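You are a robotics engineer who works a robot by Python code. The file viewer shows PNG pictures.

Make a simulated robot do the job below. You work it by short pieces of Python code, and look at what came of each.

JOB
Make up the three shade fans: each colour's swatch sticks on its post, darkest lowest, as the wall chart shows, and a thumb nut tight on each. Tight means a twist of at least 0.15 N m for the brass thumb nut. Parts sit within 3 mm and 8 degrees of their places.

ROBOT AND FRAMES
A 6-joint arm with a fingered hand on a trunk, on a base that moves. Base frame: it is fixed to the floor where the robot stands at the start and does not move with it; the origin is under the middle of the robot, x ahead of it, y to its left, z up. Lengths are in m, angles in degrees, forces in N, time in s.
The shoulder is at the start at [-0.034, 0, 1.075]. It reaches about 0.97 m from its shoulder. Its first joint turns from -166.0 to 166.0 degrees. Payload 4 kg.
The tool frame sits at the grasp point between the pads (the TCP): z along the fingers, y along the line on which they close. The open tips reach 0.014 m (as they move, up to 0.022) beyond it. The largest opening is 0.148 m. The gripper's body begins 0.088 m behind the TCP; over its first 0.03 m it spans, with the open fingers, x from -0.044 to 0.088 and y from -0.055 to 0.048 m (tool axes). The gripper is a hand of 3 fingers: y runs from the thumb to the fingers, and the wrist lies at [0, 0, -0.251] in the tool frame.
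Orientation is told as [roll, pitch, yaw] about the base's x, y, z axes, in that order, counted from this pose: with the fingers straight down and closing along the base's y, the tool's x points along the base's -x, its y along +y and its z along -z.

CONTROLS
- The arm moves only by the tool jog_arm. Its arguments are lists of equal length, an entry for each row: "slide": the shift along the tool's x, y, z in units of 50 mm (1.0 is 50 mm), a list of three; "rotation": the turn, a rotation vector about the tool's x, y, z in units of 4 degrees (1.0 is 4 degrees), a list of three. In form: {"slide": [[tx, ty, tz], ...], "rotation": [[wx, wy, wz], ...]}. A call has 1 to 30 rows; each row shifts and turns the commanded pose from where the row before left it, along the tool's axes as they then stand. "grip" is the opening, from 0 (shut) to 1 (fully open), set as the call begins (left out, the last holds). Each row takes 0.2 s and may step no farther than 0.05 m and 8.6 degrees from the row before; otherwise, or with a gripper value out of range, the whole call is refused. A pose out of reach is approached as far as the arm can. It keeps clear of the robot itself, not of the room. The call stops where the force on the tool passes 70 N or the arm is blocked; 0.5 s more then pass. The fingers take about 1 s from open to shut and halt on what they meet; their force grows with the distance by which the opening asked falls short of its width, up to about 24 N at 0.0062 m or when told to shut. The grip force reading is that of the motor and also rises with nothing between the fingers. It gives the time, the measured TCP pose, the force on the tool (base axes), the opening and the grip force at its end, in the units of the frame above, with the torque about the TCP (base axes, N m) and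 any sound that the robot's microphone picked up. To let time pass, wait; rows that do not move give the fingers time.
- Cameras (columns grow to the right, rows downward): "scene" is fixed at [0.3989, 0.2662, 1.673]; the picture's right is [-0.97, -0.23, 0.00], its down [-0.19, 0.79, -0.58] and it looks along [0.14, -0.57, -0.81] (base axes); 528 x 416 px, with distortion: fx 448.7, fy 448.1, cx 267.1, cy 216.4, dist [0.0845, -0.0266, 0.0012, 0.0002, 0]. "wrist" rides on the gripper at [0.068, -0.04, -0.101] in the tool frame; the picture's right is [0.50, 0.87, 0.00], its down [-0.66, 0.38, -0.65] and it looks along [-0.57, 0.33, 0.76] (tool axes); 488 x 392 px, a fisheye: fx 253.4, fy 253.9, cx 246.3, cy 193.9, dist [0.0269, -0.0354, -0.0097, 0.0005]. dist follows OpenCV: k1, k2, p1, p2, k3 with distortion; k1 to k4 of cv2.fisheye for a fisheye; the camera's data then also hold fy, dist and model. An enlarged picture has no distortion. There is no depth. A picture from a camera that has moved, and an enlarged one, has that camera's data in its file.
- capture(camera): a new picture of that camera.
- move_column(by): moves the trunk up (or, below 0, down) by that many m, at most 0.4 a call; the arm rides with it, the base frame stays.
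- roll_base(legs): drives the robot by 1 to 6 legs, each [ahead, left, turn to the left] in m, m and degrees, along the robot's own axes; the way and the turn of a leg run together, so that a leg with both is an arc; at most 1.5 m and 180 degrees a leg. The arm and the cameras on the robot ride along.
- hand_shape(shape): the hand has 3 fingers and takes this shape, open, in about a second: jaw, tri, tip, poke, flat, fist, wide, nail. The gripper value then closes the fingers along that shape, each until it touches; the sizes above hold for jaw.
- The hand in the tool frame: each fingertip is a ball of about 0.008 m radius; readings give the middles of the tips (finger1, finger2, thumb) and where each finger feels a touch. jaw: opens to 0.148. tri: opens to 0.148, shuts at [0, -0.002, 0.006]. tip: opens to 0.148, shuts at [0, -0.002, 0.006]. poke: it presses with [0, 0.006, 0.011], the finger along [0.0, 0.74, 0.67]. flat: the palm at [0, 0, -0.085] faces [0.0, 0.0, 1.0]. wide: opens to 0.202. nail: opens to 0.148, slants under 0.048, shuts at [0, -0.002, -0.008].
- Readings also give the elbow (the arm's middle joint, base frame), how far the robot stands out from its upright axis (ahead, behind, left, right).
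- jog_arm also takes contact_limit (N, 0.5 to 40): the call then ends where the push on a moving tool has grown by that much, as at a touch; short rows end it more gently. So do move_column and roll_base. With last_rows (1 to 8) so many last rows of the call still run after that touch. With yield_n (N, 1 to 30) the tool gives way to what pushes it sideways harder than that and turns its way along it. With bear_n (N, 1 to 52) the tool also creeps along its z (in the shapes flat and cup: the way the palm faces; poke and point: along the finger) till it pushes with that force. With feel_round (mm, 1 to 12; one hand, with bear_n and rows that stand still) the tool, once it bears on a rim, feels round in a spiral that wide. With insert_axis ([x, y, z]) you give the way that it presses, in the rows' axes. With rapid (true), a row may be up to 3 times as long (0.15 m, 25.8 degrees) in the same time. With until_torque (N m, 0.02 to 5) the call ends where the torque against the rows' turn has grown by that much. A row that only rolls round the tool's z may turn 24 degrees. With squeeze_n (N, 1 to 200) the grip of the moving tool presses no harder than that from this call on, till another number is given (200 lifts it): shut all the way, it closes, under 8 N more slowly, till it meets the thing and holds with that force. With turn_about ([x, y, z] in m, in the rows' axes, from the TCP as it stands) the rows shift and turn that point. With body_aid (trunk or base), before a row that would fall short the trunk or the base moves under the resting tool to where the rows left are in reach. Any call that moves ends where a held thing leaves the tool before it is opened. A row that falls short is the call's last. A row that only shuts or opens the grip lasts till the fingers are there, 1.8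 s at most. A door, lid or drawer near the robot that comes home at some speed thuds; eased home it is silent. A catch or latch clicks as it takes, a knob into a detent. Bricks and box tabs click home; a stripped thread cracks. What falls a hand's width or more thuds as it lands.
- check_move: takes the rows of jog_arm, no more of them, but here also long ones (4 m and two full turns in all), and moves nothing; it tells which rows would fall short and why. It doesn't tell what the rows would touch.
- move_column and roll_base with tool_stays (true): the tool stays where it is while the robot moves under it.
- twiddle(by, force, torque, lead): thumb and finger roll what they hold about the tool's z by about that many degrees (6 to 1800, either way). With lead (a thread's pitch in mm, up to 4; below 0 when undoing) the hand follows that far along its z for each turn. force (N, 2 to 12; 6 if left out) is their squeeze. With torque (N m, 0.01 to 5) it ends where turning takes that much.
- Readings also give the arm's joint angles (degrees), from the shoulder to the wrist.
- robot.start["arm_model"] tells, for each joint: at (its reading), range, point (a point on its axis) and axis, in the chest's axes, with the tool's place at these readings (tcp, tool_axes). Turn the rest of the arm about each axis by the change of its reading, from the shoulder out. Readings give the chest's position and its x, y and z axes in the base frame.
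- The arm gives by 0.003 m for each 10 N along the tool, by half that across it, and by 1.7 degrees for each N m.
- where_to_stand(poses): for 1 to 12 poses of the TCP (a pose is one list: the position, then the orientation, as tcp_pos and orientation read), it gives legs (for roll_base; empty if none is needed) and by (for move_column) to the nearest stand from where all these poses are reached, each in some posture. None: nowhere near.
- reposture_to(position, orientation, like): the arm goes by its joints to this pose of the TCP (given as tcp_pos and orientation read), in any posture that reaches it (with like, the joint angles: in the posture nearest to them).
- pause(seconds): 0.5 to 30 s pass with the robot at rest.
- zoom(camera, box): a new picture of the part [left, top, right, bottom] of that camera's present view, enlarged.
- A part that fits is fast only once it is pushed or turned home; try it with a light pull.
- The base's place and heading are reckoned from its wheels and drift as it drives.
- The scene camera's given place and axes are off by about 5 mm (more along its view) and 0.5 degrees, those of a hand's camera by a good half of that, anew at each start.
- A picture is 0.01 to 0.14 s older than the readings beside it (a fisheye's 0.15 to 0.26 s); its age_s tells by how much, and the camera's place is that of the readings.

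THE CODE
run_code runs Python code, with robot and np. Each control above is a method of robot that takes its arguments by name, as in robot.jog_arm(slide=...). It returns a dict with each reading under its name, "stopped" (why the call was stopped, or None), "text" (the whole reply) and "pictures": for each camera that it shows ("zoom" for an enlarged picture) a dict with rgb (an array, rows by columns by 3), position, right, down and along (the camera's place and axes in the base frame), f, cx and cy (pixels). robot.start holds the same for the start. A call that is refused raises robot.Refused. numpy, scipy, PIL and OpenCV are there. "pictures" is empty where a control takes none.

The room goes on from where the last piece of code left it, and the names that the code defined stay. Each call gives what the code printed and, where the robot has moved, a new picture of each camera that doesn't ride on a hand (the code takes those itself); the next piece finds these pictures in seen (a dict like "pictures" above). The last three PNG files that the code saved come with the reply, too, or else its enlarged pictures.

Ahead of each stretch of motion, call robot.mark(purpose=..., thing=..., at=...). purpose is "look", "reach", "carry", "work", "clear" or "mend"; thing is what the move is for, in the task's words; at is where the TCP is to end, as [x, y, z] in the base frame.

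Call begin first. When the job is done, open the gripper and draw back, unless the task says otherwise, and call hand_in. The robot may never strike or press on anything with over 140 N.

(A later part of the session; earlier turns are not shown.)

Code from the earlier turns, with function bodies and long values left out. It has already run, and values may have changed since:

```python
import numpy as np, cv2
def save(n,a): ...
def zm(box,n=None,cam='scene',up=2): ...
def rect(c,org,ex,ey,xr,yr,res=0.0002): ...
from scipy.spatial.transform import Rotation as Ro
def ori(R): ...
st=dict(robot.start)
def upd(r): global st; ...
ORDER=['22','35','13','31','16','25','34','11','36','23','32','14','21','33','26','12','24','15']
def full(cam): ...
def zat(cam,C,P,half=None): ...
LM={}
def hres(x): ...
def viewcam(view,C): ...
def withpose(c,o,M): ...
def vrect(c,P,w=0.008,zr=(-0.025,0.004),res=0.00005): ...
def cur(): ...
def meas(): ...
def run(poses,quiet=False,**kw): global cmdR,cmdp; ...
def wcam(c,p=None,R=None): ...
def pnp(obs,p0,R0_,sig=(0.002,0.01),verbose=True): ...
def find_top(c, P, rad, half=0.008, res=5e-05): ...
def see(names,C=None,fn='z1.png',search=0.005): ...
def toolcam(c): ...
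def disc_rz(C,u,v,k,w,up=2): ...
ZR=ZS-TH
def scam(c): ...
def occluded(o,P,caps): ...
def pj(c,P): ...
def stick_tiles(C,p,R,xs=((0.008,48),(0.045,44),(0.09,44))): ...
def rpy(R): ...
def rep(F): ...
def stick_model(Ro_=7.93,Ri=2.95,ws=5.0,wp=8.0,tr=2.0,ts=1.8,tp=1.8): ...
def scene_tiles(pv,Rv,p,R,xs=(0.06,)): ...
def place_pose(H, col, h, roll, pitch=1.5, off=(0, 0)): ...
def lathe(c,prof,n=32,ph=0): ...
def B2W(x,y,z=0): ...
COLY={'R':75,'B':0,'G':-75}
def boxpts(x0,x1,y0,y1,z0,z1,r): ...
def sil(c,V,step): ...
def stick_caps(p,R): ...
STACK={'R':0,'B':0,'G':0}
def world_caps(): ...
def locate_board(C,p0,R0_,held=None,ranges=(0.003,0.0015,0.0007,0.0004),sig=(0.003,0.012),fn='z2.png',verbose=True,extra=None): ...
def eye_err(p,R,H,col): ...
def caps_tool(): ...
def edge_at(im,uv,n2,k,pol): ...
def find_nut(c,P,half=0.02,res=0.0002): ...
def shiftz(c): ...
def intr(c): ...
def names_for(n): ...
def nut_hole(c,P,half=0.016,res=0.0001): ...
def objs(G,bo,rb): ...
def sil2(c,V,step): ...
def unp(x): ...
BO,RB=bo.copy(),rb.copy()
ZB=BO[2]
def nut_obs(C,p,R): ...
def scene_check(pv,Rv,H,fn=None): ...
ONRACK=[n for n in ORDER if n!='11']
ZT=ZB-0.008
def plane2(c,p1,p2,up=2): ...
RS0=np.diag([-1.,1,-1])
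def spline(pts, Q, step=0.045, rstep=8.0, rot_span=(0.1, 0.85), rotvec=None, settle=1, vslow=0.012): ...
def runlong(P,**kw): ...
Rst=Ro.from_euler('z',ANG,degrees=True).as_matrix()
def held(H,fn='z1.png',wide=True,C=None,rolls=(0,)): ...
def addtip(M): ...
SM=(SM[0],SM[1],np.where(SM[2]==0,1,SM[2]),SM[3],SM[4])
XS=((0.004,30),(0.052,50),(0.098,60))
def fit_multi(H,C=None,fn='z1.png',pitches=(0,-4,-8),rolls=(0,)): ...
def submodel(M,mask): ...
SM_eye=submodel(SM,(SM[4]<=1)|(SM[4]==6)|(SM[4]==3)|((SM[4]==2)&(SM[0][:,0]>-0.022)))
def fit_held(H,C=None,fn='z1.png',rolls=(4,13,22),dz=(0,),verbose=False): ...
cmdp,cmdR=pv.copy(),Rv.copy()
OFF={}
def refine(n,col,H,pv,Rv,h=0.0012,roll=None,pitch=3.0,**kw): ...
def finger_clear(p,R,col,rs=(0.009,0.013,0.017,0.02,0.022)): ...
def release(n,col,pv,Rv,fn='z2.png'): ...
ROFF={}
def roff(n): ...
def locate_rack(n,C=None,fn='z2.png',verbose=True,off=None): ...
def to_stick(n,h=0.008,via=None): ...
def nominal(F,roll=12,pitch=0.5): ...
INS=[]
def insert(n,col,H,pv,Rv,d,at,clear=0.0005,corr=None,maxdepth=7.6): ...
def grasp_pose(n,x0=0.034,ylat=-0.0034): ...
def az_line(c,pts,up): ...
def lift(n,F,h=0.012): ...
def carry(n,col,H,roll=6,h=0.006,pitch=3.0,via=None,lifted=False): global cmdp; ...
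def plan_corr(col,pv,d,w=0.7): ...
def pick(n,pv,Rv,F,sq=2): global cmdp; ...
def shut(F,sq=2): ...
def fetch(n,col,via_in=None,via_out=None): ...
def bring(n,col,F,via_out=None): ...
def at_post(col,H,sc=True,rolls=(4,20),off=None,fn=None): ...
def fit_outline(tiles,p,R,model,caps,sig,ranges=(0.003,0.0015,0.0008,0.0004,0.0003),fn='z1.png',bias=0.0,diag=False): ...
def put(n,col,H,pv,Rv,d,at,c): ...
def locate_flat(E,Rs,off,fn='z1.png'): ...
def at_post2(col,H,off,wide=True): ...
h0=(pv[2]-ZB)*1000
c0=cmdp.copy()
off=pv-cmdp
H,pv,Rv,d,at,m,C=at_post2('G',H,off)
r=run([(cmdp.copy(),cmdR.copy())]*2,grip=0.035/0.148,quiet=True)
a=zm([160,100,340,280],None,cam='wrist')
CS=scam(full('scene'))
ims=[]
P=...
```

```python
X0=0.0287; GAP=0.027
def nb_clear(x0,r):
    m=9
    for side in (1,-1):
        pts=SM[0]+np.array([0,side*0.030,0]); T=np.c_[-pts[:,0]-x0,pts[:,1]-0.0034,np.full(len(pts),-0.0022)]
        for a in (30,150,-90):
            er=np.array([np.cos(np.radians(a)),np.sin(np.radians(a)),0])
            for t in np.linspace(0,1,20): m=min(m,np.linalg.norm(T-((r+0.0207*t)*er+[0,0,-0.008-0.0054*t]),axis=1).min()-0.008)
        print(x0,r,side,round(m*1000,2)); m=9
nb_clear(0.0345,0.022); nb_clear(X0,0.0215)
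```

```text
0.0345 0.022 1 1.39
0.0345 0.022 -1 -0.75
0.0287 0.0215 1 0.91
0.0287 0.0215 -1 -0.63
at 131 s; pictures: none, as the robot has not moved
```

```python
def to_stick(n,h=0.008,via=None):
    g,Rg=grasp_pose(n,x0=X0-0.0005); gv=g+[0,0,h]; g=gv-roff(n); D=g-cmdp
    m1=cmdp+D*0.008; m1[2]=max(cmdp[2]+0.016,ZB+0.026); m2=cmdp+D*0.5; m2[2]=0.853; m3=cmdp+D*0.93; m3[2]=g[2]+0.014
    robot.mark(purpose='reach',thing='swatch stick '+n,at=gv.tolist())
    r=run(spline([m1,m2,m3,g] if via is None else [m1]+via+[g],Rg,step=0.045,vslow=0.011,settle=2,rot_span=(0.18,0.85)),quiet=True)
    if r['stopped']: print('STOPPED',r['stopped'])
    pv,Rv,F=locate_rack(n); print('offset',((pv-cmdp)*1000).round(2),(ori(Rv)-ori(cmdR)).round(2)); return pv,Rv,F
def pick(n,pv,Rv,F,sq=2):
    global cmdp
    if F['inl']<0.65 or F['n']<200: print('BAD FIT'); return None
    off=pv-cmdp; g,_=grasp_pose(n,x0=X0); h0=(pv[2]-ZR)*1000; P=[]; dl=g-pv-np.array([0.0005,0.0005,0]); dl[2]=0; c0=cmdp.copy()
    for h,w in (((h0+2.2)/2,0.6),(2.2,1),(0.9,1),(0.2,1),(-0.3,1),(-0.8,1),(-1.3,1),(-1.7,1)): P.append((c0+dl*w+[0,0,(h-h0)/1000],cmdR.copy()))
    robot.mark(purpose='reach',thing='swatch stick '+n,at=g.tolist())
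    kw=dict(grip=GAP/0.148) if abs(st['finger_gap']-GAP)>0.003 else {}
    r=run(P,contact_limit=1.0,quiet=True,**kw); print('touch:',r['stopped'] and r['stopped'][:20],r['force'],r.get('touch'))
    if r['stopped']: cmdp[2]=ZR-0.0004-off[2]
    pv,Rv,F=locate_rack(n,fn=None,off=off); print('above rail %.2f'%((pv[2]-ZR)*1000),'offset',((pv-cmdp)*1000).round(2))
    if r['stopped']: cmdp[2]=pv[2]-off[2]
    ROFF[n]=pv-cmdp; globals().update(pvr=pv,Rvr=Rv,Fr=F)
    ok=abs(F['p'][0]+X0)<0.0016 and abs(F['p'][1]+0.0036)<0.0014 and -0.0031<F['p'][2]<-0.0016
    if not ok: print('NOT CLOSING'); return None
    return shut(F,sq)
def insert(n,col,H,pv,Rv,d,at,clear=0.0007,corr=None,maxdepth=15):
    h0=d[2]-1; hend=-4.0; cen=-RB@np.array([d[0],d[1],0])/1000
    dl=cen if corr is None else RB@np.array([corr[0],corr[1],0])/1000
    while hend>-maxdepth and 19.5+hend>2*STACK[col]+1.8 and finger_clear(pv+cen+[0,0,(hend-0.2-h0)/1000],Rv,col)>clear: hend-=0.2
    hs=([(h0-0.5,1)] if h0<2 else [((h0+1)/2,0.7),(0.8,1)])+[(-0.9,1),(-2.6,1)]
    hs+=[(h,1) for h in np.linspace(-2.6,hend,1+max(1,int(np.ceil((-2.6-hend)/2.6))))[1:]]
    c0=cmdp.copy(); P=[(c0+dl*w+[0,0,(h-h0)/1000],cmdR.copy()) for h,w in hs]
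    robot.mark(purpose='carry',thing='swatch stick '+n,at=(P[-1][0]+pv-c0).tolist())
    r=run(P,contact_limit=2.0,quiet=True); print('hend %.1f'%hend,r['stopped'],r['force']); r=upd(robot.pause(seconds=0.5)); print(r.get('touch'))
    out=at_post(col,H,off=pv-c0,sc=False,rolls=(rpy(H['R'])[0],)) 
    INS.append((n,(RB.T@(pv-c0)*1000).round(2),(RB.T@dl*1000).round(2),(RB.T@(out[1]-cmdp)*1000).round(2))); print(INS[-1],'clear %.2f'%(finger_clear(out[1],out[2],col)*1000)); return out
def release(n,col,pv,Rv,fn='z2.png'):
    robot.mark(purpose='clear',thing='swatch stick '+n,at=pv.tolist())
    r=run([(cmdp.copy(),cmdR.copy())]*2,grip=GAP/0.148,quiet=True); print('gap',r['finger_gap'],r['force'],r.get('touch'),[l for l in r['text'].split('\n') if 'sound' in l or 'heard' in l])
    k=STACK[col]+1; C=full('wrist'); p=Rv.T@(B2W(0,COLY[col],2*k)-pv); R=Rv.T@RB
    T=stick_tiles(C,p,R,XS); F=fit_outline(T,p,R,SM,caps_tool(),np.r_[[0.001]*3,0.01,0.01,0.01],ranges=(0.001,0.0006,0.0004,0.0003),fn=None)
    e=RB.T@(pv+Rv@F['p']-B2W(0,COLY[col],0))*1000; print('placed: eye top',e.round(2),'want',2*k,'rpy',Ro.from_matrix(RB.T@Rv@F['R']).as_euler('xyz',degrees=True).round(1),'n',F['n'],'inl %.2f'%F['inl'])
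    a=zm([160,40,380,260],None,cam='wrist'); save(fn,np.clip(a['rgb']*1.3,0,255)); STACK[col]+=1
    if n in ONRACK: ONRACK.remove(n)
    return e
print(ONRACK)
out=fetch('32','G')
```

```text
['22', '35', '25', '34', '36', '23', '32', '21', '33', '26', '24']
eye(tool mm) [-29.7591  -3.7956   6.9303] rpy [-0.17  0.57  0.09] n 450 inl 0.76 mad 0.038 b -0.006 sd [0.01 0.01 0.02] [0.13 0.03 0.02]
offset [-0.65  2.72 -0.05] [ 0.37  0.13 -0.09]
touch: stopped in row 8: th [-0.7, 0.4, -0.6] None
eye(tool mm) [-27.9185  -2.3065  -1.7546] rpy [-0.1   0.71  0.05] n 397 inl 0.76 mad 0.036 b -0.004 sd [0.01 0.01 0.02] [0.13 0.03 0.02]
above rail -0.29 offset [0.36 1.99 0.06]
gap 0.0085 1.8 [[0.0069, 0.0053, -0.0084], [-0.0092, 0.0068, -0.0081], [-0.0005, -0.0162, -0.0078]] [[0.0058, -0.0006, -0.001], [-0.0063, -0.0008, -0.0007], [0.0007, -0.0103, -0.0002]]
eye(tool mm) [-27.9594  -4.6709  -1.7668] rpy [-0.73  0.56 -3.61] n 95 inl 0.74 mad 0.047 b 0.002 sd [0.18 0.07 0.2 ] [0.37 0.33 0.18]
0.0076 1.8 [[0.0069, 0.0053, -0.0084], [-0.0081, 0.0048, -0.0082], [-0.0001, -0.0141, -0.0071]] [[0.005, 0.0001, -0.0038], [-0.0047, 0.0011, -0.0056], [0.0018, -0.0102, -0.0009]]
board dp [-0.48  0.57 -0.79] drot [-0.22  0.14  0.08] sd [0.03 0.02 0.05] [0.03 0.03 0.01] Blab:74/-0.03/0.03 Bpost:44/+0.02/0.02 Glab:38/-0.03/0.03 Gp1:51/+0.04/0.04 Rp2:15/+0.02/0.02 board:77/-0.09/0.09
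eye(tool mm) [-28.4736  -4.6607  -2.4233] rpy [15.06  0.56 -3.12] n 129 inl 0.81 mad 0.039 b -0.002 sd [0.03 0.02 0.03] [0.26 0.06 0.04]
offset [-0.24  0.3  -0.19] [-0.23  0.12  0.06]
eye vs post (mm): along -0.25 across 0.82 underside over top 5.37 | at pins across 0.59 h 28.98 | rpy [7.3 4.  0.2]
scene miss (same height) [0. 0.] n 0 inl 0.00
correction [-0.14 -0.47]
at 141 s; pictures: scene, z2.png, z1.png
```

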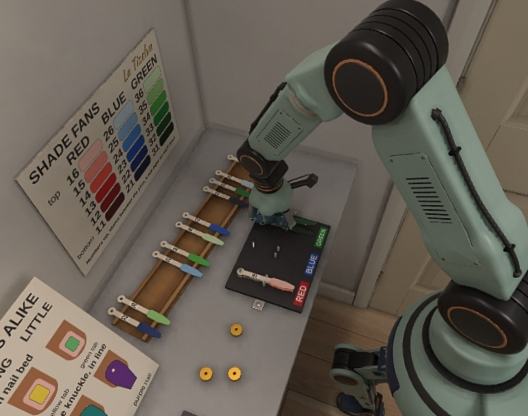

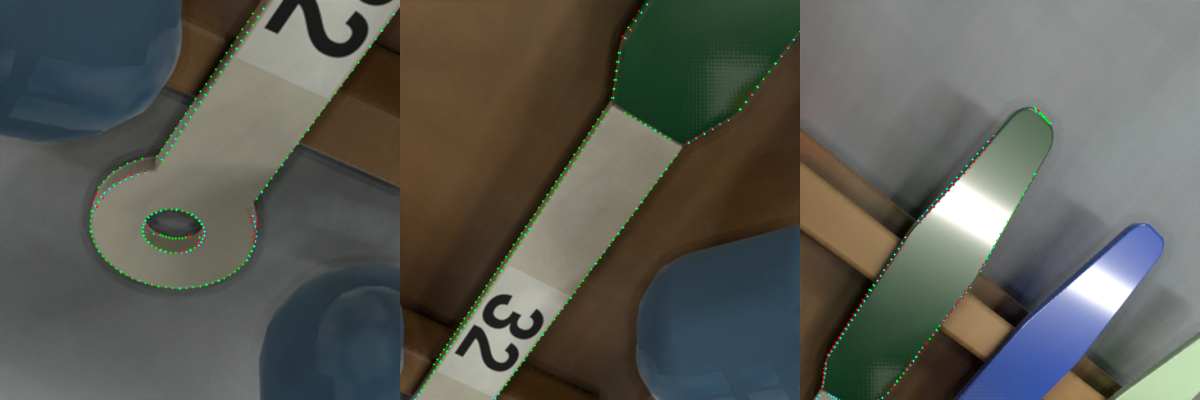

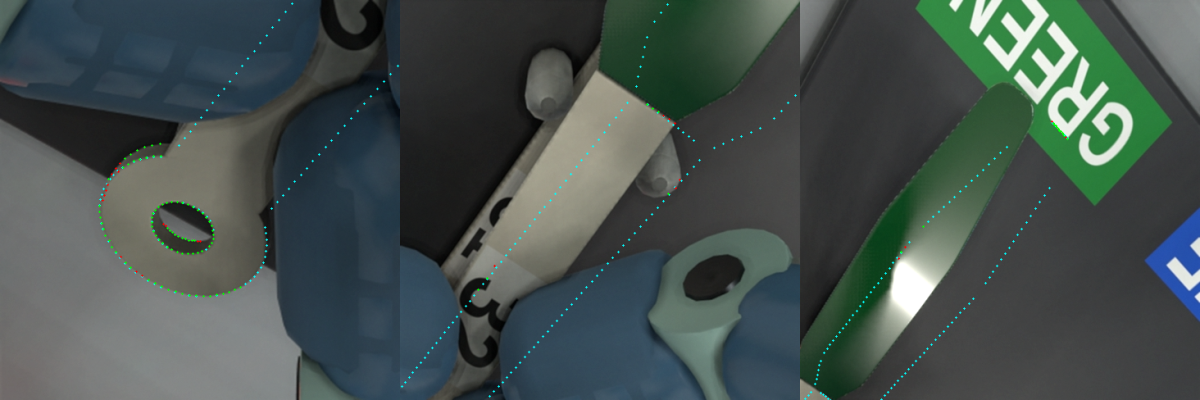

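```python
def fit_held(H,C=None,fn='z1.png',rolls=(4,13,22),dz=(0,),verbose=False):
    C=full('wrist') if C is None else C; T=stick_tiles(C,H['p'],H['R'],XS); res=[]; caps=caps_tool(); e=rpy(H['R'])
    def tryit(yaws,pitches):
      for ro in rolls:
       for ya in yaws:
        for pi in pitches:
          R=RS0@Ro.from_euler('xyz',[ro,pi,ya],degrees=True).as_matrix(); p=np.array([H['p'][0],H['p'][1],-0.0005-0.00012*ro])
          F=fit_outline(T[:1],p,R,SM_eye,caps,np.r_[0.001,0.001,0.001,0.2,0.02,0.01],ranges=(0.0025,0.0012,0.0006),fn=None)
          for rs in ((0.0006,0.0004,0.0003),(0.0025,0.0015,0.0008,0.0004,0.0003)):
            G_=fit_outline(T,F['p'],F['R'],SM,caps,np.r_[[0.003]*3,0.3,0.1,0.1],ranges=rs,fn=None); res.append(G_)
            if verbose: rep(G_)
    sc=lambda F:F['n']*F['inl']**2
    tryit([e[2]],[e[1]]); best=max(res,key=sc)
    if best['n']*best['inl']<190: tryit([-2,0,2],[0]); best=max(res,key=sc)
    F=fit_outline(T,best['p'],best['R'],SM,caps,np.r_[[0.003]*3,0.3,0.1,0.1],ranges=(0.0004,0.0003),fn=fn); rep(F); return F
def shut(F,sq=2):
    r=run([(cmdp.copy(),cmdR.copy())],grip=0,squeeze_n=sq,quiet=True); print('gap',r['finger_gap'],r['gripper_force'],r['fingertips'],r.get('touch'))
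    G_=held(F,wide=False,fn=None)
    if G_['n']*G_['inl']<190:
        p=F['p'].copy(); p[1]=-0.004
        G2=held(dict(p=p,R=F['R']),wide=True,fn=None,rolls=(0,8))
        G_=G2 if G2['n']*G2['inl']>=190 else dict(p=p,R=F['R'],n=0,inl=0)
    G_['touch']=sum(t is not None for t in (r.get('touch') or [])); return G_
H,pv,Rv,d,at,m,C=at_post('G',H); c=plan_corr('G',pv,d)
```

```text
board dp [-0.48  0.57 -0.78] drot [-0.22  0.13  0.07] sd [0.03 0.02 0.05] [0.03 0.03 0.01] Blab:74/-0.03/0.03 Bpost:44/+0.02/0.02 Glab:37/-0.03/0.03 Gp1:51/+0.04/0.04 Rp2:15/+0.02/0.02 board:79/-0.08/0.08
eye(tool mm) [-28.4324  -4.6363  -2.4701] rpy [14.83 -0.44  0.95] n 263 inl 0.83 mad 0.046 b -0.005 sd [0.02 0.02 0.02] [0.27 0.04 0.01]
offset [-0.24  0.3  -0.18] [-0.23  0.12  0.06]
eye vs post (mm): along -0.29 across 0.84 underside over top 5.42 | at pins across -3.45 h 28.58 | rpy [7.4 3.5 4.4]
scene miss (same height) [-0.1  -0.78] n 96 inl 0.53
correction [-0.09 -0.49]
at 141 s; pictures: z1.png
```

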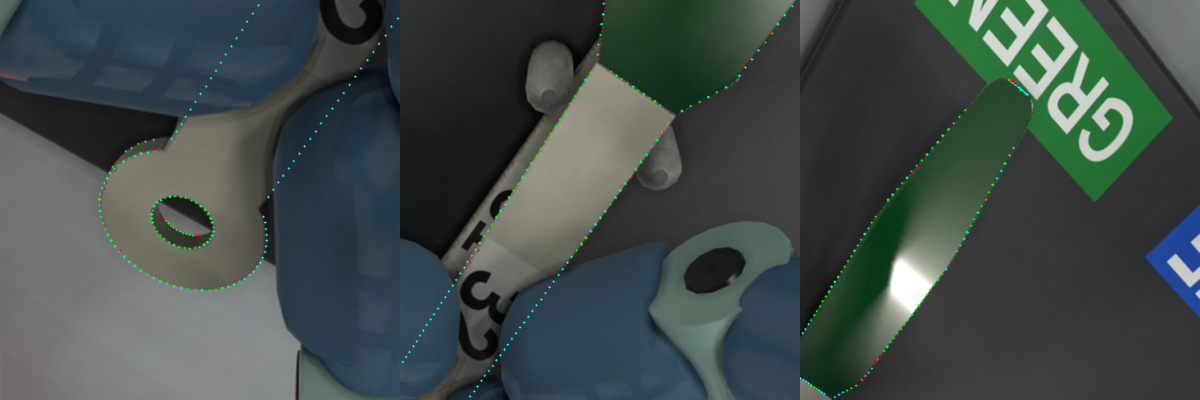

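```python
off=pv-cmdp
refine('32','G',H,pv,Rv,h=0.0015,roll=6.5,pitch=3.0,quiet=True)
H,pv,Rv,d,at,m,C=at_post('G',H,off=off,rolls=(15,)); c=plan_corr('G',pv,d)
```

```text
0.0076 1.3 [[0.0069, 0.0053, -0.0084], [-0.0081, 0.0048, -0.0082], [-0.0001, -0.0141, -0.0071]] [[0.0056, 0.0005, -0.0046], [-0.0052, 0.0013, -0.0051], [0.0022, -0.0101, -0.0003]]
board dp [0.78 0.57 0.66] drot [-0.11 -0.23  0.24] sd [0.03 0.01 0.05] [0.03 0.02 0.01] Blab:72/-0.03/0.04 Bpost:65/+0.01/0.02 Gp1:54/+0.01/0.03 Gp2:12/-0.04/0.04 Rp1:50/+0.03/0.07 Rp2:15/+0.03/0.03 board:78/-0.04/0.04
eye(tool mm) [-28.5155  -4.6118  -2.3796] rpy [15.07 -0.59  0.89] n 252 inl 0.80 mad 0.039 b -0.002 sd [0.03 0.02 0.03] [0.28 0.05 0.01]
offset [0.54 0.88 0.48] [-0.07 -0.25  0.24]
eye vs post (mm): along 0.79 across 0.77 underside over top 2.24 | at pins across 0.62 h 24.36 | rpy [6.9 2.5 0.1]
scene miss (same height) [-0.12 -0.53] n 109 inl 0.53
correction [-0.69  0.06]
at 142 s; pictures: scene, z1.png
```

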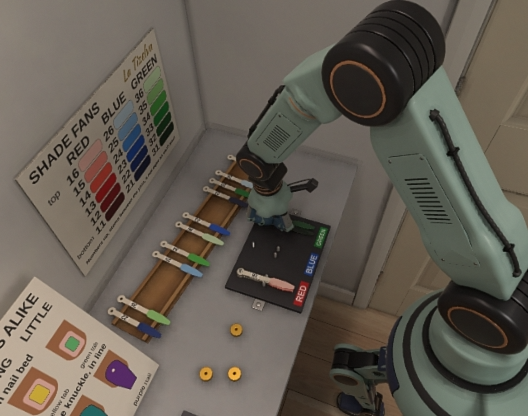

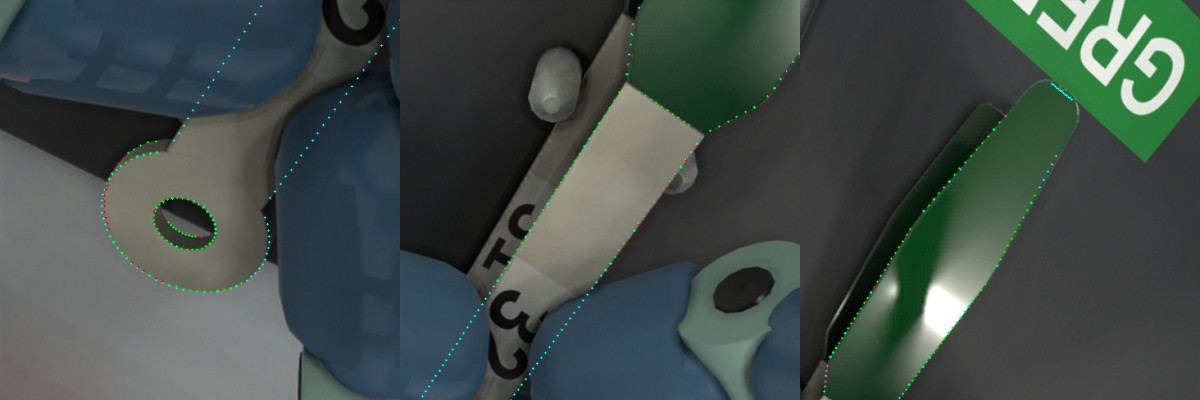

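```python
ok=put('32','G',H,pv,Rv,d,at,np.array([-0.7,-0.3])); print(ok)
```

```text
hend -14.0 None [-0.7, -0.7, -0.8]
[[0.0045, 0.0001, -0.0038], [-0.0057, 0.0013, -0.0049], [0.0003, -0.0098, -0.0009]]
board dp [-0.01  0.45 -0.39] drot [-0.16 -0.22  0.21] sd [0.02 0.01 0.04] [0.02 0.02 0.01] Blab:69/-0.03/0.05 Bpost:62/+0.01/0.02 Gp1:53/+0.03/0.04 Gp2:29/-0.04/0.04 Gpost:21/+0.01/0.02 Rp1:53/+0.04/0.05 Rp2:12/+0.04/0.04 board:67/-0.04/0.04
eye(tool mm) [-28.4876  -4.9925  -2.5417] rpy [17.54 -0.68  0.62] n 259 inl 0.79 mad 0.037 b 0.001 sd [0.01 0.02 0.02] [0.25 0.03 0.01]
offset [0.53 1.32 0.1 ] [-0.12 -0.24  0.2 ]
eye vs post (mm): along 0.00 across 0.58 underside over top -14.16 | at pins across 0.72 h 7.84 | rpy [ 9.3  2.4 -0.1]
('32', array([0.42, 0.94, 0.48]), array([-0.7, -0.3,  0. ]), array([0.35, 1.38, 0.1 ])) clear 1.45
gap 0.0259 [-0.1, 0.7, -0.4] None []
placed: eye top [ 0.24 -0.69  3.81] want 4 rpy [-0.3 -0.2 -1.4] n 326 inl 0.63
True
at 146 s; pictures: scene, z1.png, z3.png
```

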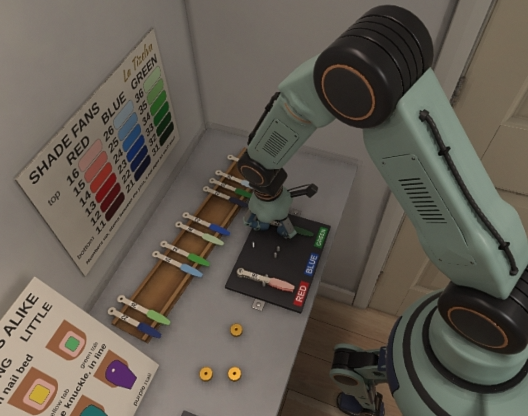

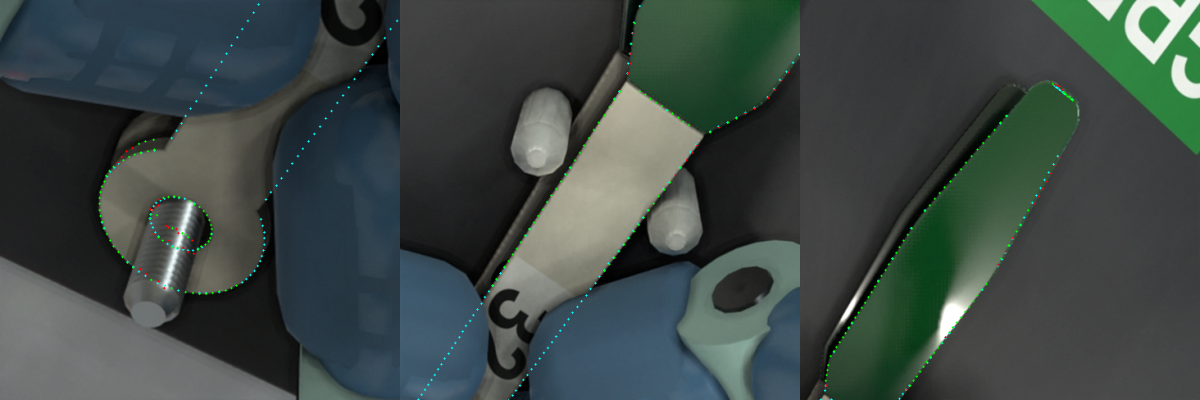

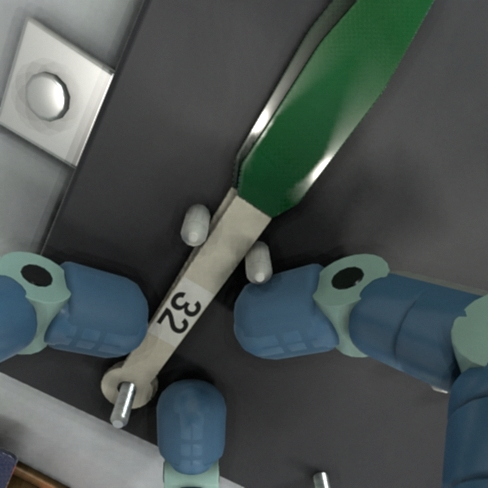

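```python
OFF['G']=np.array([0.35,0.6,0.3])/1000
def plan_corr(col,pv,d,w=0.35):
    drift=w*(RB.T@(OFF.get(col,OFF['R'])-(pv-cmdp)))[:2]*1000; c=-(d[:2]+drift); print('correction',c.round(2)); return c
out=fetch('33','G')
```

```text
eye(tool mm) [-27.2968  -3.3338   6.6376] rpy [ 0.35  0.5  -0.11] n 376 inl 0.79 mad 0.032 b -0.000 sd [0.01 0.01 0.02] [0.14 0.03 0.02]
offset [ 1.73  1.63 -0.06] [-0.15  0.2   0.12]
touch: stopped in row 8: th [-0.9, 0.8, 0.2] None
eye(tool mm) [-30.1357  -3.0794  -2.0333] rpy [-0.03  0.62 -0.09] n 413 inl 0.81 mad 0.037 b -0.004 sd [0.01 0.01 0.02] [0.12 0.03 0.02]
above rail -0.56 offset [ 0.77  2.13 -0.22]
gap 0.0103 1.9 [[0.0099, 0.0063, -0.0075], [-0.01, 0.0068, -0.0084], [-0.0013, -0.0135, -0.0083]] [[0.0103, 0.0014, -0.0021], [-0.0081, 0.0004, -0.0008], [-0.0026, -0.0089, -0.001]]
eye(tool mm) [-30.6964  -4.7268  -1.7983] rpy [ 3.63  0.49 -1.72] n 304 inl 0.77 mad 0.034 b 0.001 sd [0.01 0.01 0.02] [0.16 0.03 0.02]
0.01 1.5 [[0.0083, 0.0061, -0.0084], [-0.0096, 0.0065, -0.0099], [-0.0013, -0.0135, -0.0083]] [[0.009, -0.0001, -0.0022], [-0.0083, -0.0004, -0.0012], [-0.0012, -0.0093, 0.0003]]
board dp [-0.92  0.59  0.92] drot [-0.34 -0.    0.05] sd [0.03 0.02 0.06] [0.03 0.03 0.01] Blab:74/-0.05/0.06 Bpost:46/+0.02/0.03 Gp1:52/+0.02/0.03 Rp2:15/+0.03/0.03 board:75/-0.03/0.04
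eye(tool mm) [-30.8499  -4.1893  -2.83  ] rpy [10.37 -1.04  0.01] n 268 inl 0.69 mad 0.052 b -0.002 sd [0.02 0.02 0.02] [0.25 0.03 0.01]
offset [-0.57  1.19  1.22] [-0.33 -0.04  0.03]
eye vs post (mm): along -1.01 across 1.25 underside over top 7.51 | at pins across -0.37 h 29.58 | rpy [2.6 2.4 1.7]
scene miss (same height) [-0.01 -0.36] n 91 inl 0.58
correction [ 0.66 -1.08]
at 155 s; pictures: scene, z2.png, z1.png
```

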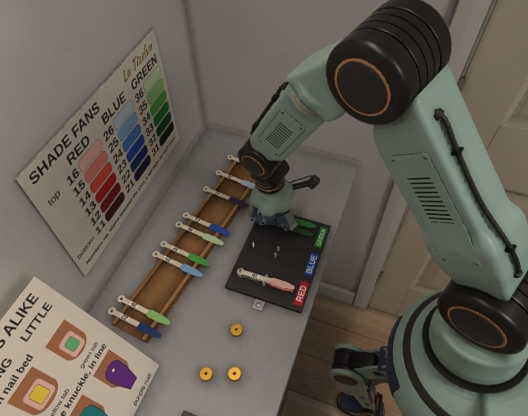

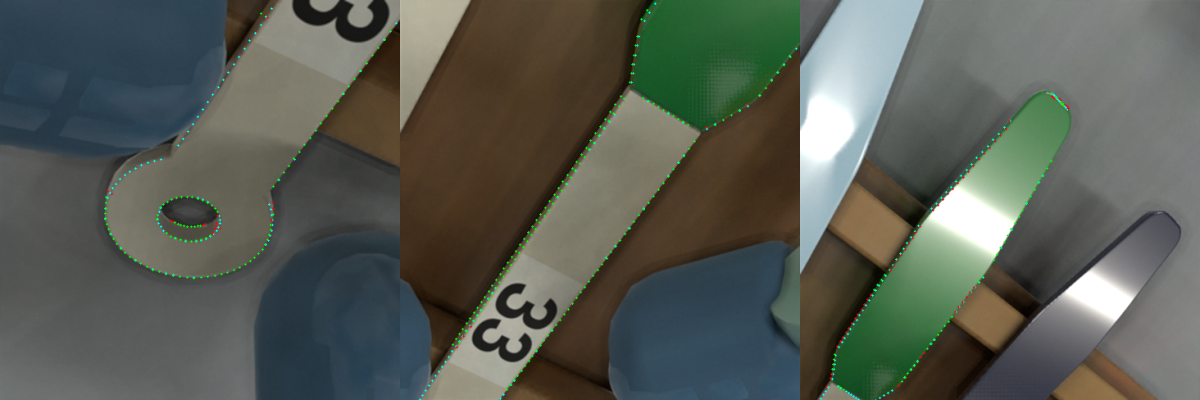

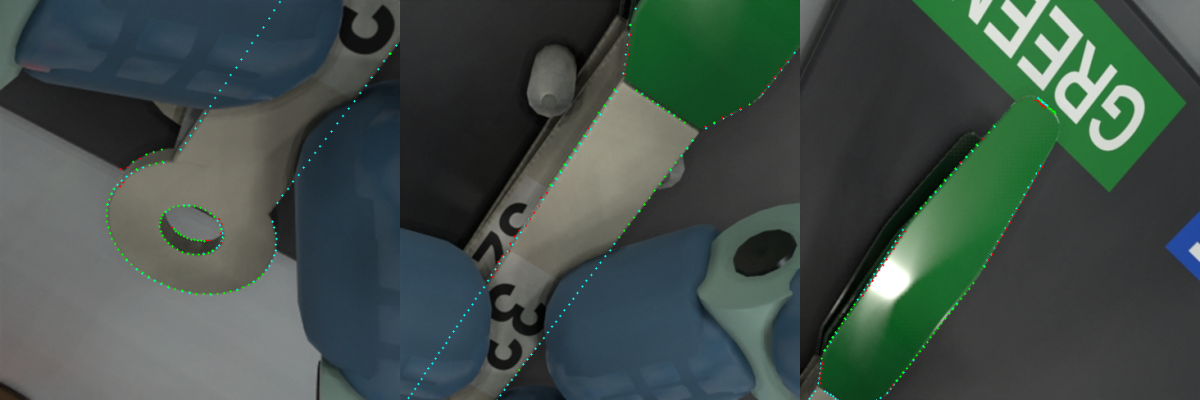

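```python
def insert(n,col,H,pv,Rv,d,at,clear=0.0007,corr=None,maxdepth=15):
    h0=d[2]-1; hend=-4.0; cen=-RB@np.array([d[0],d[1],0])/1000
    dl=cen if corr is None else RB@np.array([corr[0],corr[1],0])/1000
    e=Ro.from_matrix(RB.T@Rv@H['R']).as_euler('xyz',degrees=True); want=np.array([min(e[0],8.0),float(np.clip(e[1],2.5,4.0)),0 if abs(e[2])>0.45 else e[2]])
    dR=RB@Ro.from_euler('xyz',want,degrees=True).as_matrix()@(Rv@H['R']).T; arm=Rv@(H['p']-H['R'][:,2]*0.001); sh=arm-dR@arm; rv=Ro.from_matrix(dR).as_rotvec()
    while hend>-maxdepth and 19.5+hend>2*STACK[col]+1.8 and finger_clear(pv+cen+sh+[0,0,(hend-0.2-h0)/1000],dR@Rv,col)>clear: hend-=0.2
    hs=([(h0-0.5,1)] if h0<2 else [((h0+1)/2,0.8),(1.2,1)])+[(-0.6,1),(-2.4,1)]
    hs+=[(h,1) for h in np.linspace(-2.4,hend,1+max(1,int(np.ceil((-2.4-hend)/2.6))))[1:]]
    c0=cmdp.copy(); R0_=cmdR.copy(); P=[(c0+(dl+sh)*w+[0,0,(h-h0)/1000],Ro.from_rotvec(rv*w).as_matrix()@R0_) for h,w in hs]
    robot.mark(purpose='carry',thing='swatch stick '+n,at=(P[-1][0]+pv-c0).tolist())
    r=run(P,contact_limit=2.0,quiet=True); print('hend %.1f'%hend,'turn',np.degrees(rv).round(1),r['stopped'],r['force']); r=upd(robot.pause(seconds=0.5)); print(r.get('touch'))
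    out=at_post(col,H,off=pv-c0,sc=False,rolls=(rpy(H['R'])[0],)) 
    INS.append((n,(RB.T@(pv-c0)*1000).round(2),(RB.T@dl*1000).round(2),(RB.T@(out[1]-cmdp)*1000).round(2))); print(INS[-1],'clear %.2f'%(finger_clear(out[1],out[2],col)*1000)); return out
ok=put('33','G',H,pv,Rv,d,at,c); print(ok)
```

```text
hend -9.2 turn [ 0.   0.1 -1.7] None [0.2, 0.2, -0.5]
[[0.0096, -0.0002, -0.002], [-0.0078, 0.0001, -0.0009], [-0.0014, -0.0098, 0.0002]]
board dp [ 0.88 -0.14 -1.18] drot [-0.34 -0.07  0.37] sd [0.02 0.01 0.05] [0.03 0.02 0.01] Blab:68/-0.03/0.04 Bpost:64/+0.01/0.02 Gp1:52/+0.03/0.03 Gp2:26/-0.01/0.01 Rp1:46/+0.04/0.06 Rp2:13/+0.03/0.04 board:67/-0.05/0.05
eye(tool mm) [-30.8067  -4.22    -3.0103] rpy [10.72 -1.17 -0.01] n 254 inl 0.66 mad 0.049 b -0.001 sd [0.01 0.02 0.02] [0.25 0.03 0.01]
offset [0.31 1.05 0.04] [-0.33 -0.11  0.35]
eye vs post (mm): along 0.53 across 0.31 underside over top -10.15 | at pins across -0.00 h 11.79 | rpy [3.  2.3 0.3]
('33', array([-0.72,  1.1 ,  1.22]), array([ 0.66, -1.08,  0.  ]), array([0.17, 1.08, 0.04])) clear 0.40
gap 0.0268 [0.9, 0.2, 0.3] None []
placed: eye top [0.16 0.4  5.8 ] want 6 rpy [ 0.1 -0.1  0.6] n 323 inl 0.71
True
at 159 s; pictures: scene, z1.png, z3.png
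```

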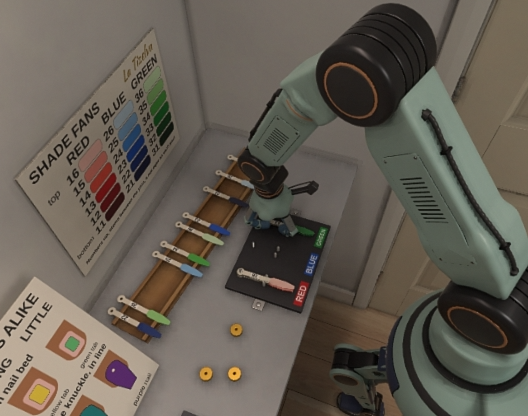

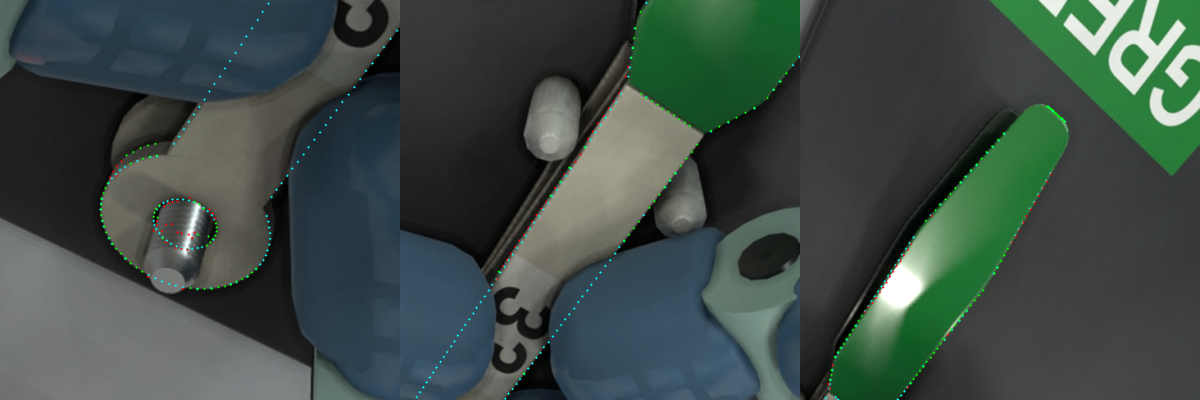

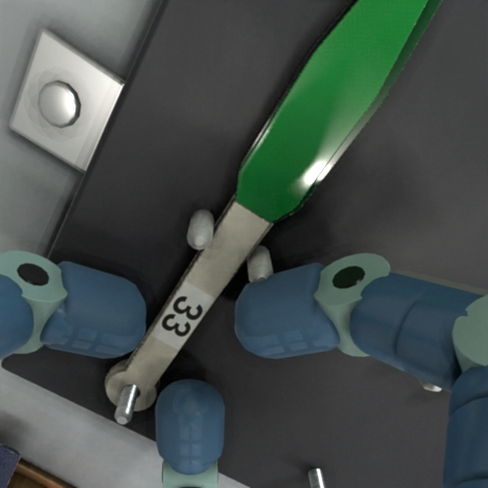

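```python
OFF['G']=np.array([0.4,1.05,0.1])/1000
print([(n,(ROFF[n]*1000).round(2).tolist()) for n in ORDER if n in ROFF])
def plan_corr(col,pv,d,w=0.7):
    drift=w*(RB.T@(OFF.get(col,OFF['R'])-(pv-cmdp)))[:2]*1000; c=-(d[:2]+drift); print('correction',c.round(2)); return c
def pick(n,pv,Rv,F,sq=2):
    global cmdp
    if F['inl']<0.65 or F['n']<200: print('BAD FIT'); return None
    off=pv-cmdp; g,_=grasp_pose(n,x0=X0,ylat=-0.0037); h0=(pv[2]-ZR)*1000; P=[]; dl=g-pv-0.75*(roff(n)-off); dl[2]=0; c0=cmdp.copy()
    for h,w in (((h0+2.2)/2,0.6),(2.2,1),(0.9,1),(0.2,1),(-0.3,1),(-0.8,1),(-1.3,1),(-1.7,1)): P.append((c0+dl*w+[0,0,(h-h0)/1000],cmdR.copy()))
    robot.mark(purpose='reach',thing='swatch stick '+n,at=g.tolist())
    r=run(P,contact_limit=1.0,quiet=True); print('touch:',r['stopped'] and r['stopped'][:20],r['force'],r.get('touch'))
    if r['stopped']: cmdp[2]=ZR-0.0004-off[2]
    pv,Rv,F=locate_rack(n,fn=None,off=off); print('above rail %.2f'%((pv[2]-ZR)*1000),'offset',((pv-cmdp)*1000).round(2))
    if r['stopped']: cmdp[2]=pv[2]-off[2]
    ROFF[n]=pv-cmdp; globals().update(pvr=pv,Rvr=Rv,Fr=F)
    ok=abs(F['p'][0]+X0)<0.002 and abs(F['p'][1]+0.0036)<0.0014 and -0.0031<F['p'][2]<-0.0016
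    if not ok: print('NOT CLOSING'); return None
    return shut(F,sq)
out=fetch('34','G')
```

```text
[('31', [-0.63, 2.84, 1.01]), ('16', [-0.31, 2.86, 0.5]), ('32', [0.36, 1.99, -0.05]), ('14', [0.86, 1.82, -0.63]), ('33', [0.77, 2.13, -0.06]), ('15', [2.75, 1.74, 0.34])]
eye(tool mm) [-29.9468  -2.9873   7.038 ] rpy [ 0.32  0.85 -0.06] n 399 inl 0.80 mad 0.029 b -0.001 sd [0.01 0.01 0.02] [0.13 0.03 0.02]
offset [-1.95  2.64  0.78] [-0.13 -0.15  0.06]
touch: stopped in row 7: th [-0.1, 0.2, 0.2] None
eye(tool mm) [-29.3064  -4.1657  -1.9293] rpy [ 0.15  0.89 -0.07] n 372 inl 0.82 mad 0.026 b -0.002 sd [0.01 0.01 0.02] [0.13 0.03 0.02]
above rail -0.60 offset [-0.99  3.14  0.58]
gap 0.0105 1.8 [[0.0095, 0.0063, -0.0082], [-0.011, 0.0074, -0.0092], [0.0003, -0.0147, -0.0078]] [[0.0092, 0.0004, -0.0027], [-0.0089, 0.0, -0.0016], [-0.0023, -0.0102, -0.001]]
eye(tool mm) [-29.5878  -4.0219  -2.219 ] rpy [5.39 1.02 0.19] n 307 inl 0.83 mad 0.027 b -0.000 sd [0.01 0.01 0.02] [0.17 0.03 0.01]
0.0101 1.9 [[0.01, 0.0059, -0.0086], [-0.0113, 0.0058, -0.0073], [0.0003, -0.0147, -0.0078]] [[0.009, 0.0001, -0.0022], [-0.0073, -0.0005, -0.0003], [-0.0002, -0.0106, -0.0002]]
board dp [-0.26 -0.35  0.27] drot [-0.22 -0.08  0.17] sd [0.03 0.01 0.05] [0.03 0.03 0.01] Blab:70/-0.03/0.05 Bpost:62/+0.01/0.02 Gp1:52/+0.02/0.03 Gp2:7/-0.01/0.04 Rp1:15/+0.03/0.08 Rp2:14/+0.03/0.03 board:78/-0.02/0.02
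eye(tool mm) [-29.7039  -4.048   -2.0097] rpy [4.52 0.62 0.46] n 279 inl 0.79 mad 0.041 b -0.002 sd [0.01 0.02 0.02] [0.21 0.03 0.02]
offset [0.14 0.7  0.37] [-0.21 -0.11  0.16]
eye vs post (mm): along -0.31 across -0.31 underside over top 6.15 | at pins across -0.41 h 29.58 | rpy [-3.2  3.8  0.1]
scene miss (same height) [-0.06 -0.26] n 100 inl 0.61
correction [0.16 0.04]
at 168 s; pictures: scene, z2.png, z1.png
```

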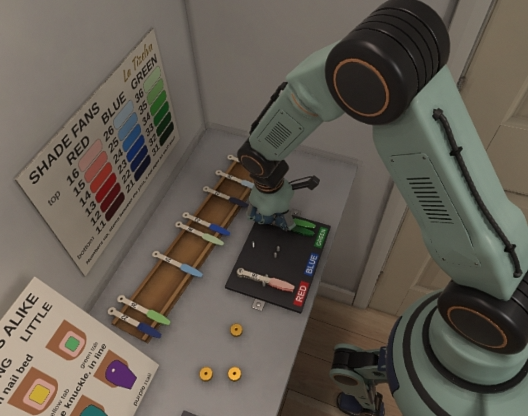

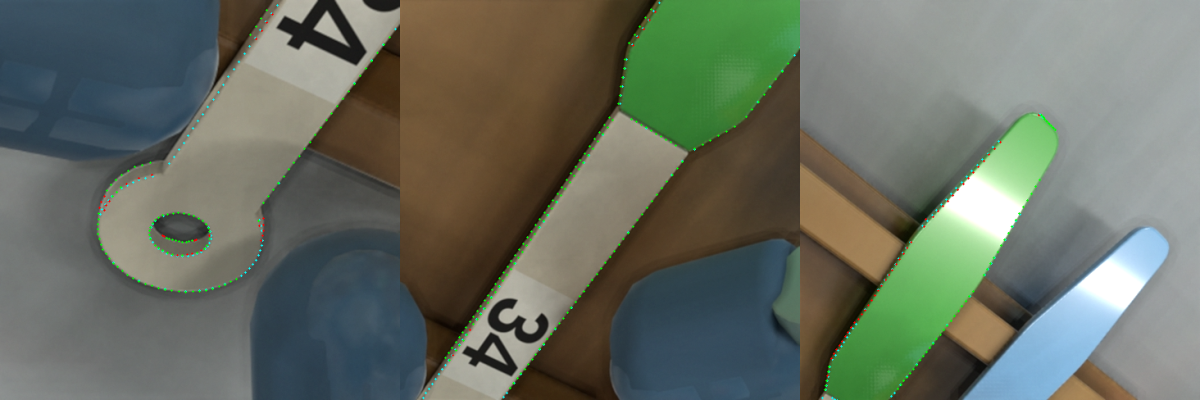

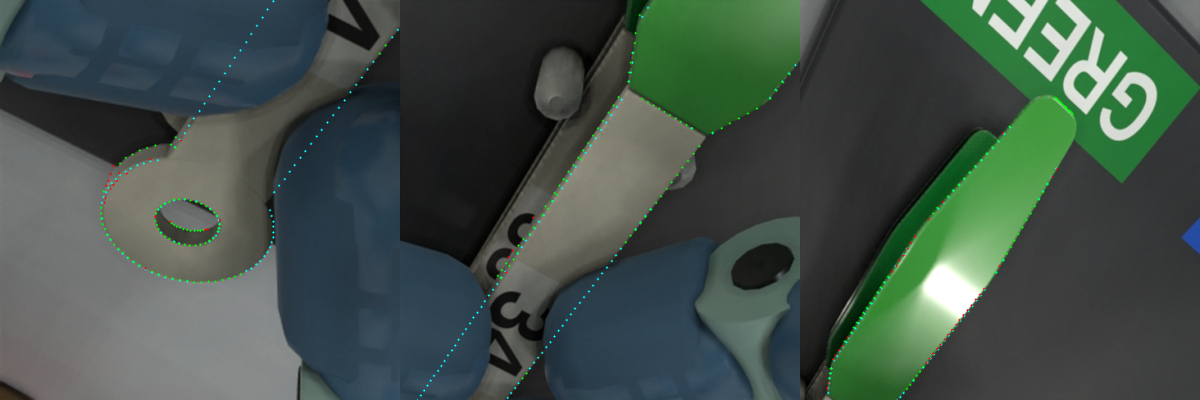

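```python
ok=put('34','G',H,pv,Rv,d,at,c); print(ok)
print(LM['35'],LM['22'],grasp_pose('35',x0=X0)[0],grasp_pose('22',x0=X0)[0])
# easel plane: distance of hand parts at the near-end sticks
A0=np.array([0.673,0.0445,ZT]); A1=np.array([0.8615,0.0175,ZT]); TOP=np.array([0.82,0.024,1.064])
nE=np.cross(A1-A0,TOP-A0); nE/=np.linalg.norm(nE); nE*=-np.sign(nE[1]); print(nE)
for n in ('35','22'):
    g,Rg=grasp_pose(n,x0=X0); print(n,'TCP to side plane',round((g-A0)@nE*1000,1))
```

```text
hend -11.2 turn [-0.  0. -0.] None [1.0, -0.3, 0.8]
[[0.0085, 0.0002, -0.001], [-0.0082, 0.0002, -0.0011], [-0.0009, -0.0101, -0.001]]
board dp [-0.19  0.88  0.5 ] drot [-0.21 -0.1   0.17] sd [0.02 0.01 0.04] [0.02 0.02 0.01] Blab:69/-0.05/0.06 Bpost:65/+0.01/0.02 Gp1:53/+0.02/0.03 Gp2:22/-0.01/0.02 Gpost:7/+0.01/0.03 Rp1:43/+0.03/0.07 Rp2:12/+0.04/0.05 board:70/-0.03/0.03
eye(tool mm) [-29.7091  -4.1747  -2.0401] rpy [5.32 0.67 0.33] n 279 inl 0.80 mad 0.034 b -0.003 sd [0.01 0.02 0.02] [0.2  0.03 0.01]
offset [-0.05  1.58  0.87] [-0.2  -0.13  0.16]
eye vs post (mm): along -0.45 across 0.47 underside over top -10.64 | at pins across 0.49 h 12.79 | rpy [-2.4  3.8 -0. ]
('34', array([0.05, 0.71, 0.37]), array([0.16, 0.04, 0.  ]), array([-0.26,  1.56,  0.87])) clear 1.05
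gap 0.0264 [-1.0, -0.5, 0.0] None []
placed: eye top [-0.12  0.28  7.78] want 8 rpy [-0.2 -0.1 -0.3] n 317 inl 0.70
True
[ 0.7945 -0.067   0.8152] [ 0.802  -0.038   0.8152] [ 0.7676 -0.0566  0.8134] [ 0.7751 -0.0275  0.8134]
[-0.1418 -0.9899  0.0021]
35 TCP to side plane 86.7
22 TCP to side plane 56.8
at 172 s; pictures: scene, z1.png, z3.png
```

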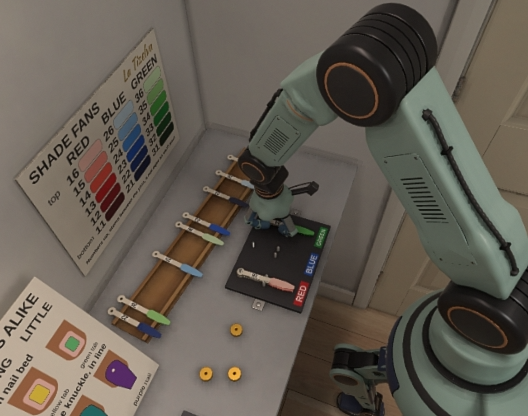

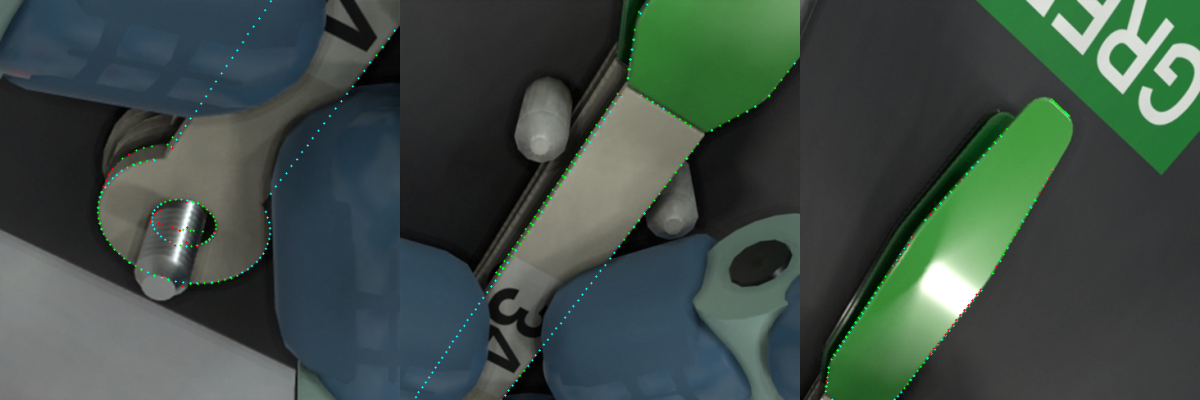

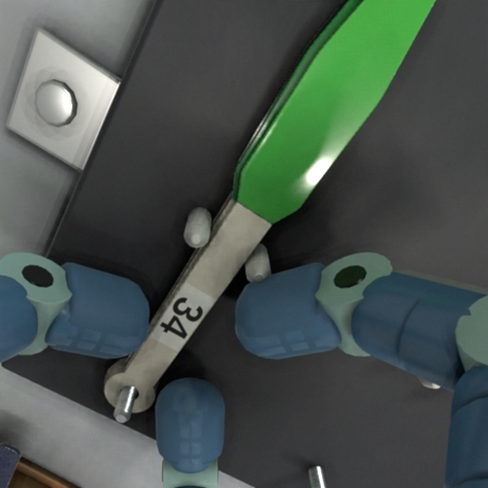

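```python
OFF['G']=np.array([0.25,1.3,0.3])/1000
pv,Rv,F=to_stick('35')
a=zm([20,130,260,400],None,cam='scene'); save('z1.png',np.clip(a['rgb']*1.4,0,255))
C=full('wrist'); save('z3.png',np.clip(C['rgb']*1.4,0,255)); print(st['text'])
```

```text
eye(tool mm) [-30.2538  -2.8363   7.2366] rpy [-0.03  0.69 -0.26] n 387 inl 0.81 mad 0.023 b -0.004 sd [0.01 0.01 0.02] [0.13 0.03 0.02]
offset [-2.69  2.64  1.4 ] [0.23 0.01 0.26]
time: 174.9
tcp_pos: [0.7627, -0.0534, 0.8236]
orientation: [-0.2, -0.5, -13.5]
force: [-1.5, 0.6, 0.4]
mean force: [0.34, -0.08, 0.01]
ft_torque: [0.0, 0.02, 0.02]
finger_gap: 0.0261
gripper_force: 0.0
shape: nail
fingertips: [[0.0189, 0.0108, -0.0078], [-0.0176, 0.0097, -0.0081], [-0.0001, -0.022, -0.0085]]
joint angles: [-3.1, 43.6, 0.0, 77.1, -1.1, 49.1, -72.6]
elbow: [0.4751, -0.0708, 1.2699]
joints allow a turn about the tool's z of: [240.0, -100.0]
trunk travel left (down, up): [-0.228, 0.089]
robot x, y, heading: [0.186, -0.0873, 0.1]
stands out: [0.65, 0.302, 0.353, 0.26]
chest position: [0.1221, -0.088, 1.0801]
chest axes: [[0.9859, 0.0041, -0.1673], [-0.0041, 1.0, 0.0], [0.1673, 0.0007, 0.9859]]
at 175 s; pictures: scene, z2.png, z1.png, z3.png
```

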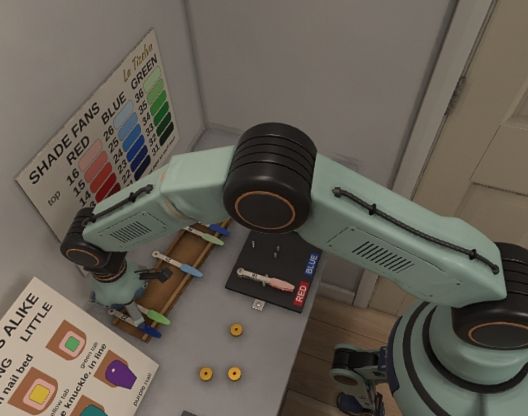

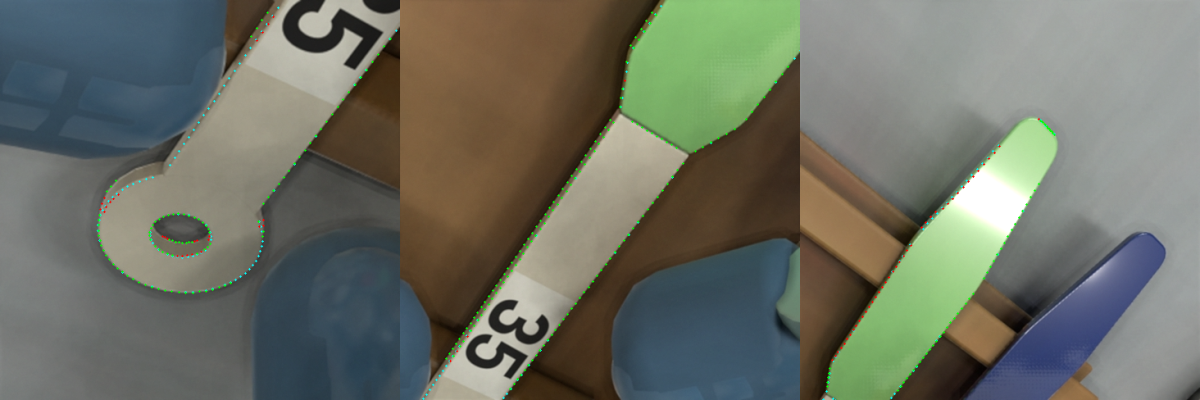

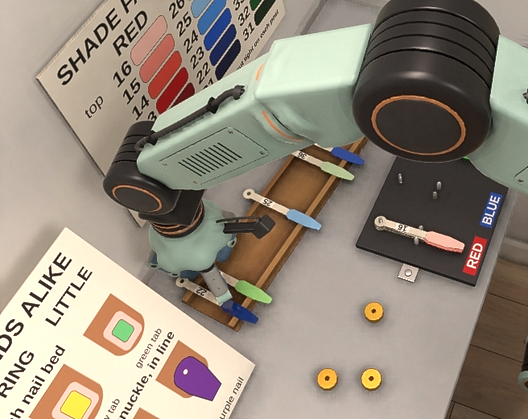

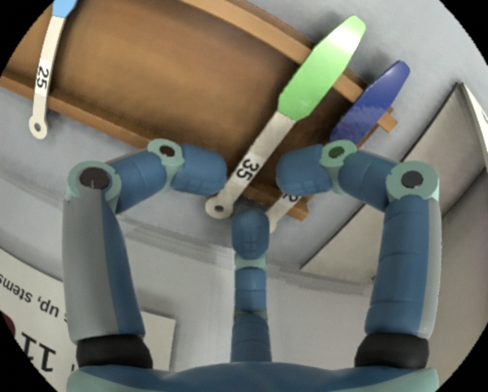

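```python
CS=scam(full('scene')); Wc=pv+Rv@np.array([0,0,-0.251]); print(Wc)
c_=scam(zat('scene',CS,Wc-[0,0,0.06],half=75)); im=np.clip(c_['rgb']*1.8,0,255).astype(np.uint8); im=cv2.resize(im,None,fx=2,fy=2,interpolation=cv2.INTER_CUBIC)
q1=np.radians(-3.1); ax=np.array([-np.sin(q1),np.cos(q1),0]); ex=np.array([np.cos(q1),np.sin(q1),0]); ez=np.array([0,0,1.])
def dr(P,col):
    uv=pj(c_,np.asarray(P))[0]*2+0.5
    for u,v in uv: cv2.circle(im,(int(u),int(v)),1,col,-1)
t=np.linspace(0,2*np.pi,60)
for hl,col in ((0.035,(0,255,255)),(-0.035,(0,255,0))): dr([Wc+ax*hl+0.036*(np.cos(a)*ex+np.sin(a)*ez) for a in t],col)
dr([Wc+ax*h for h in np.arange(-0.05,0.051,0.01)],(255,0,0))
dr([A0+(TOP-A0)*s for s in np.linspace(0,1,80)],(255,0,255))
save('z1.png',im)
```

```text
[ 0.7629 -0.0562  1.0731]
at 175 s; pictures: z1.png
```

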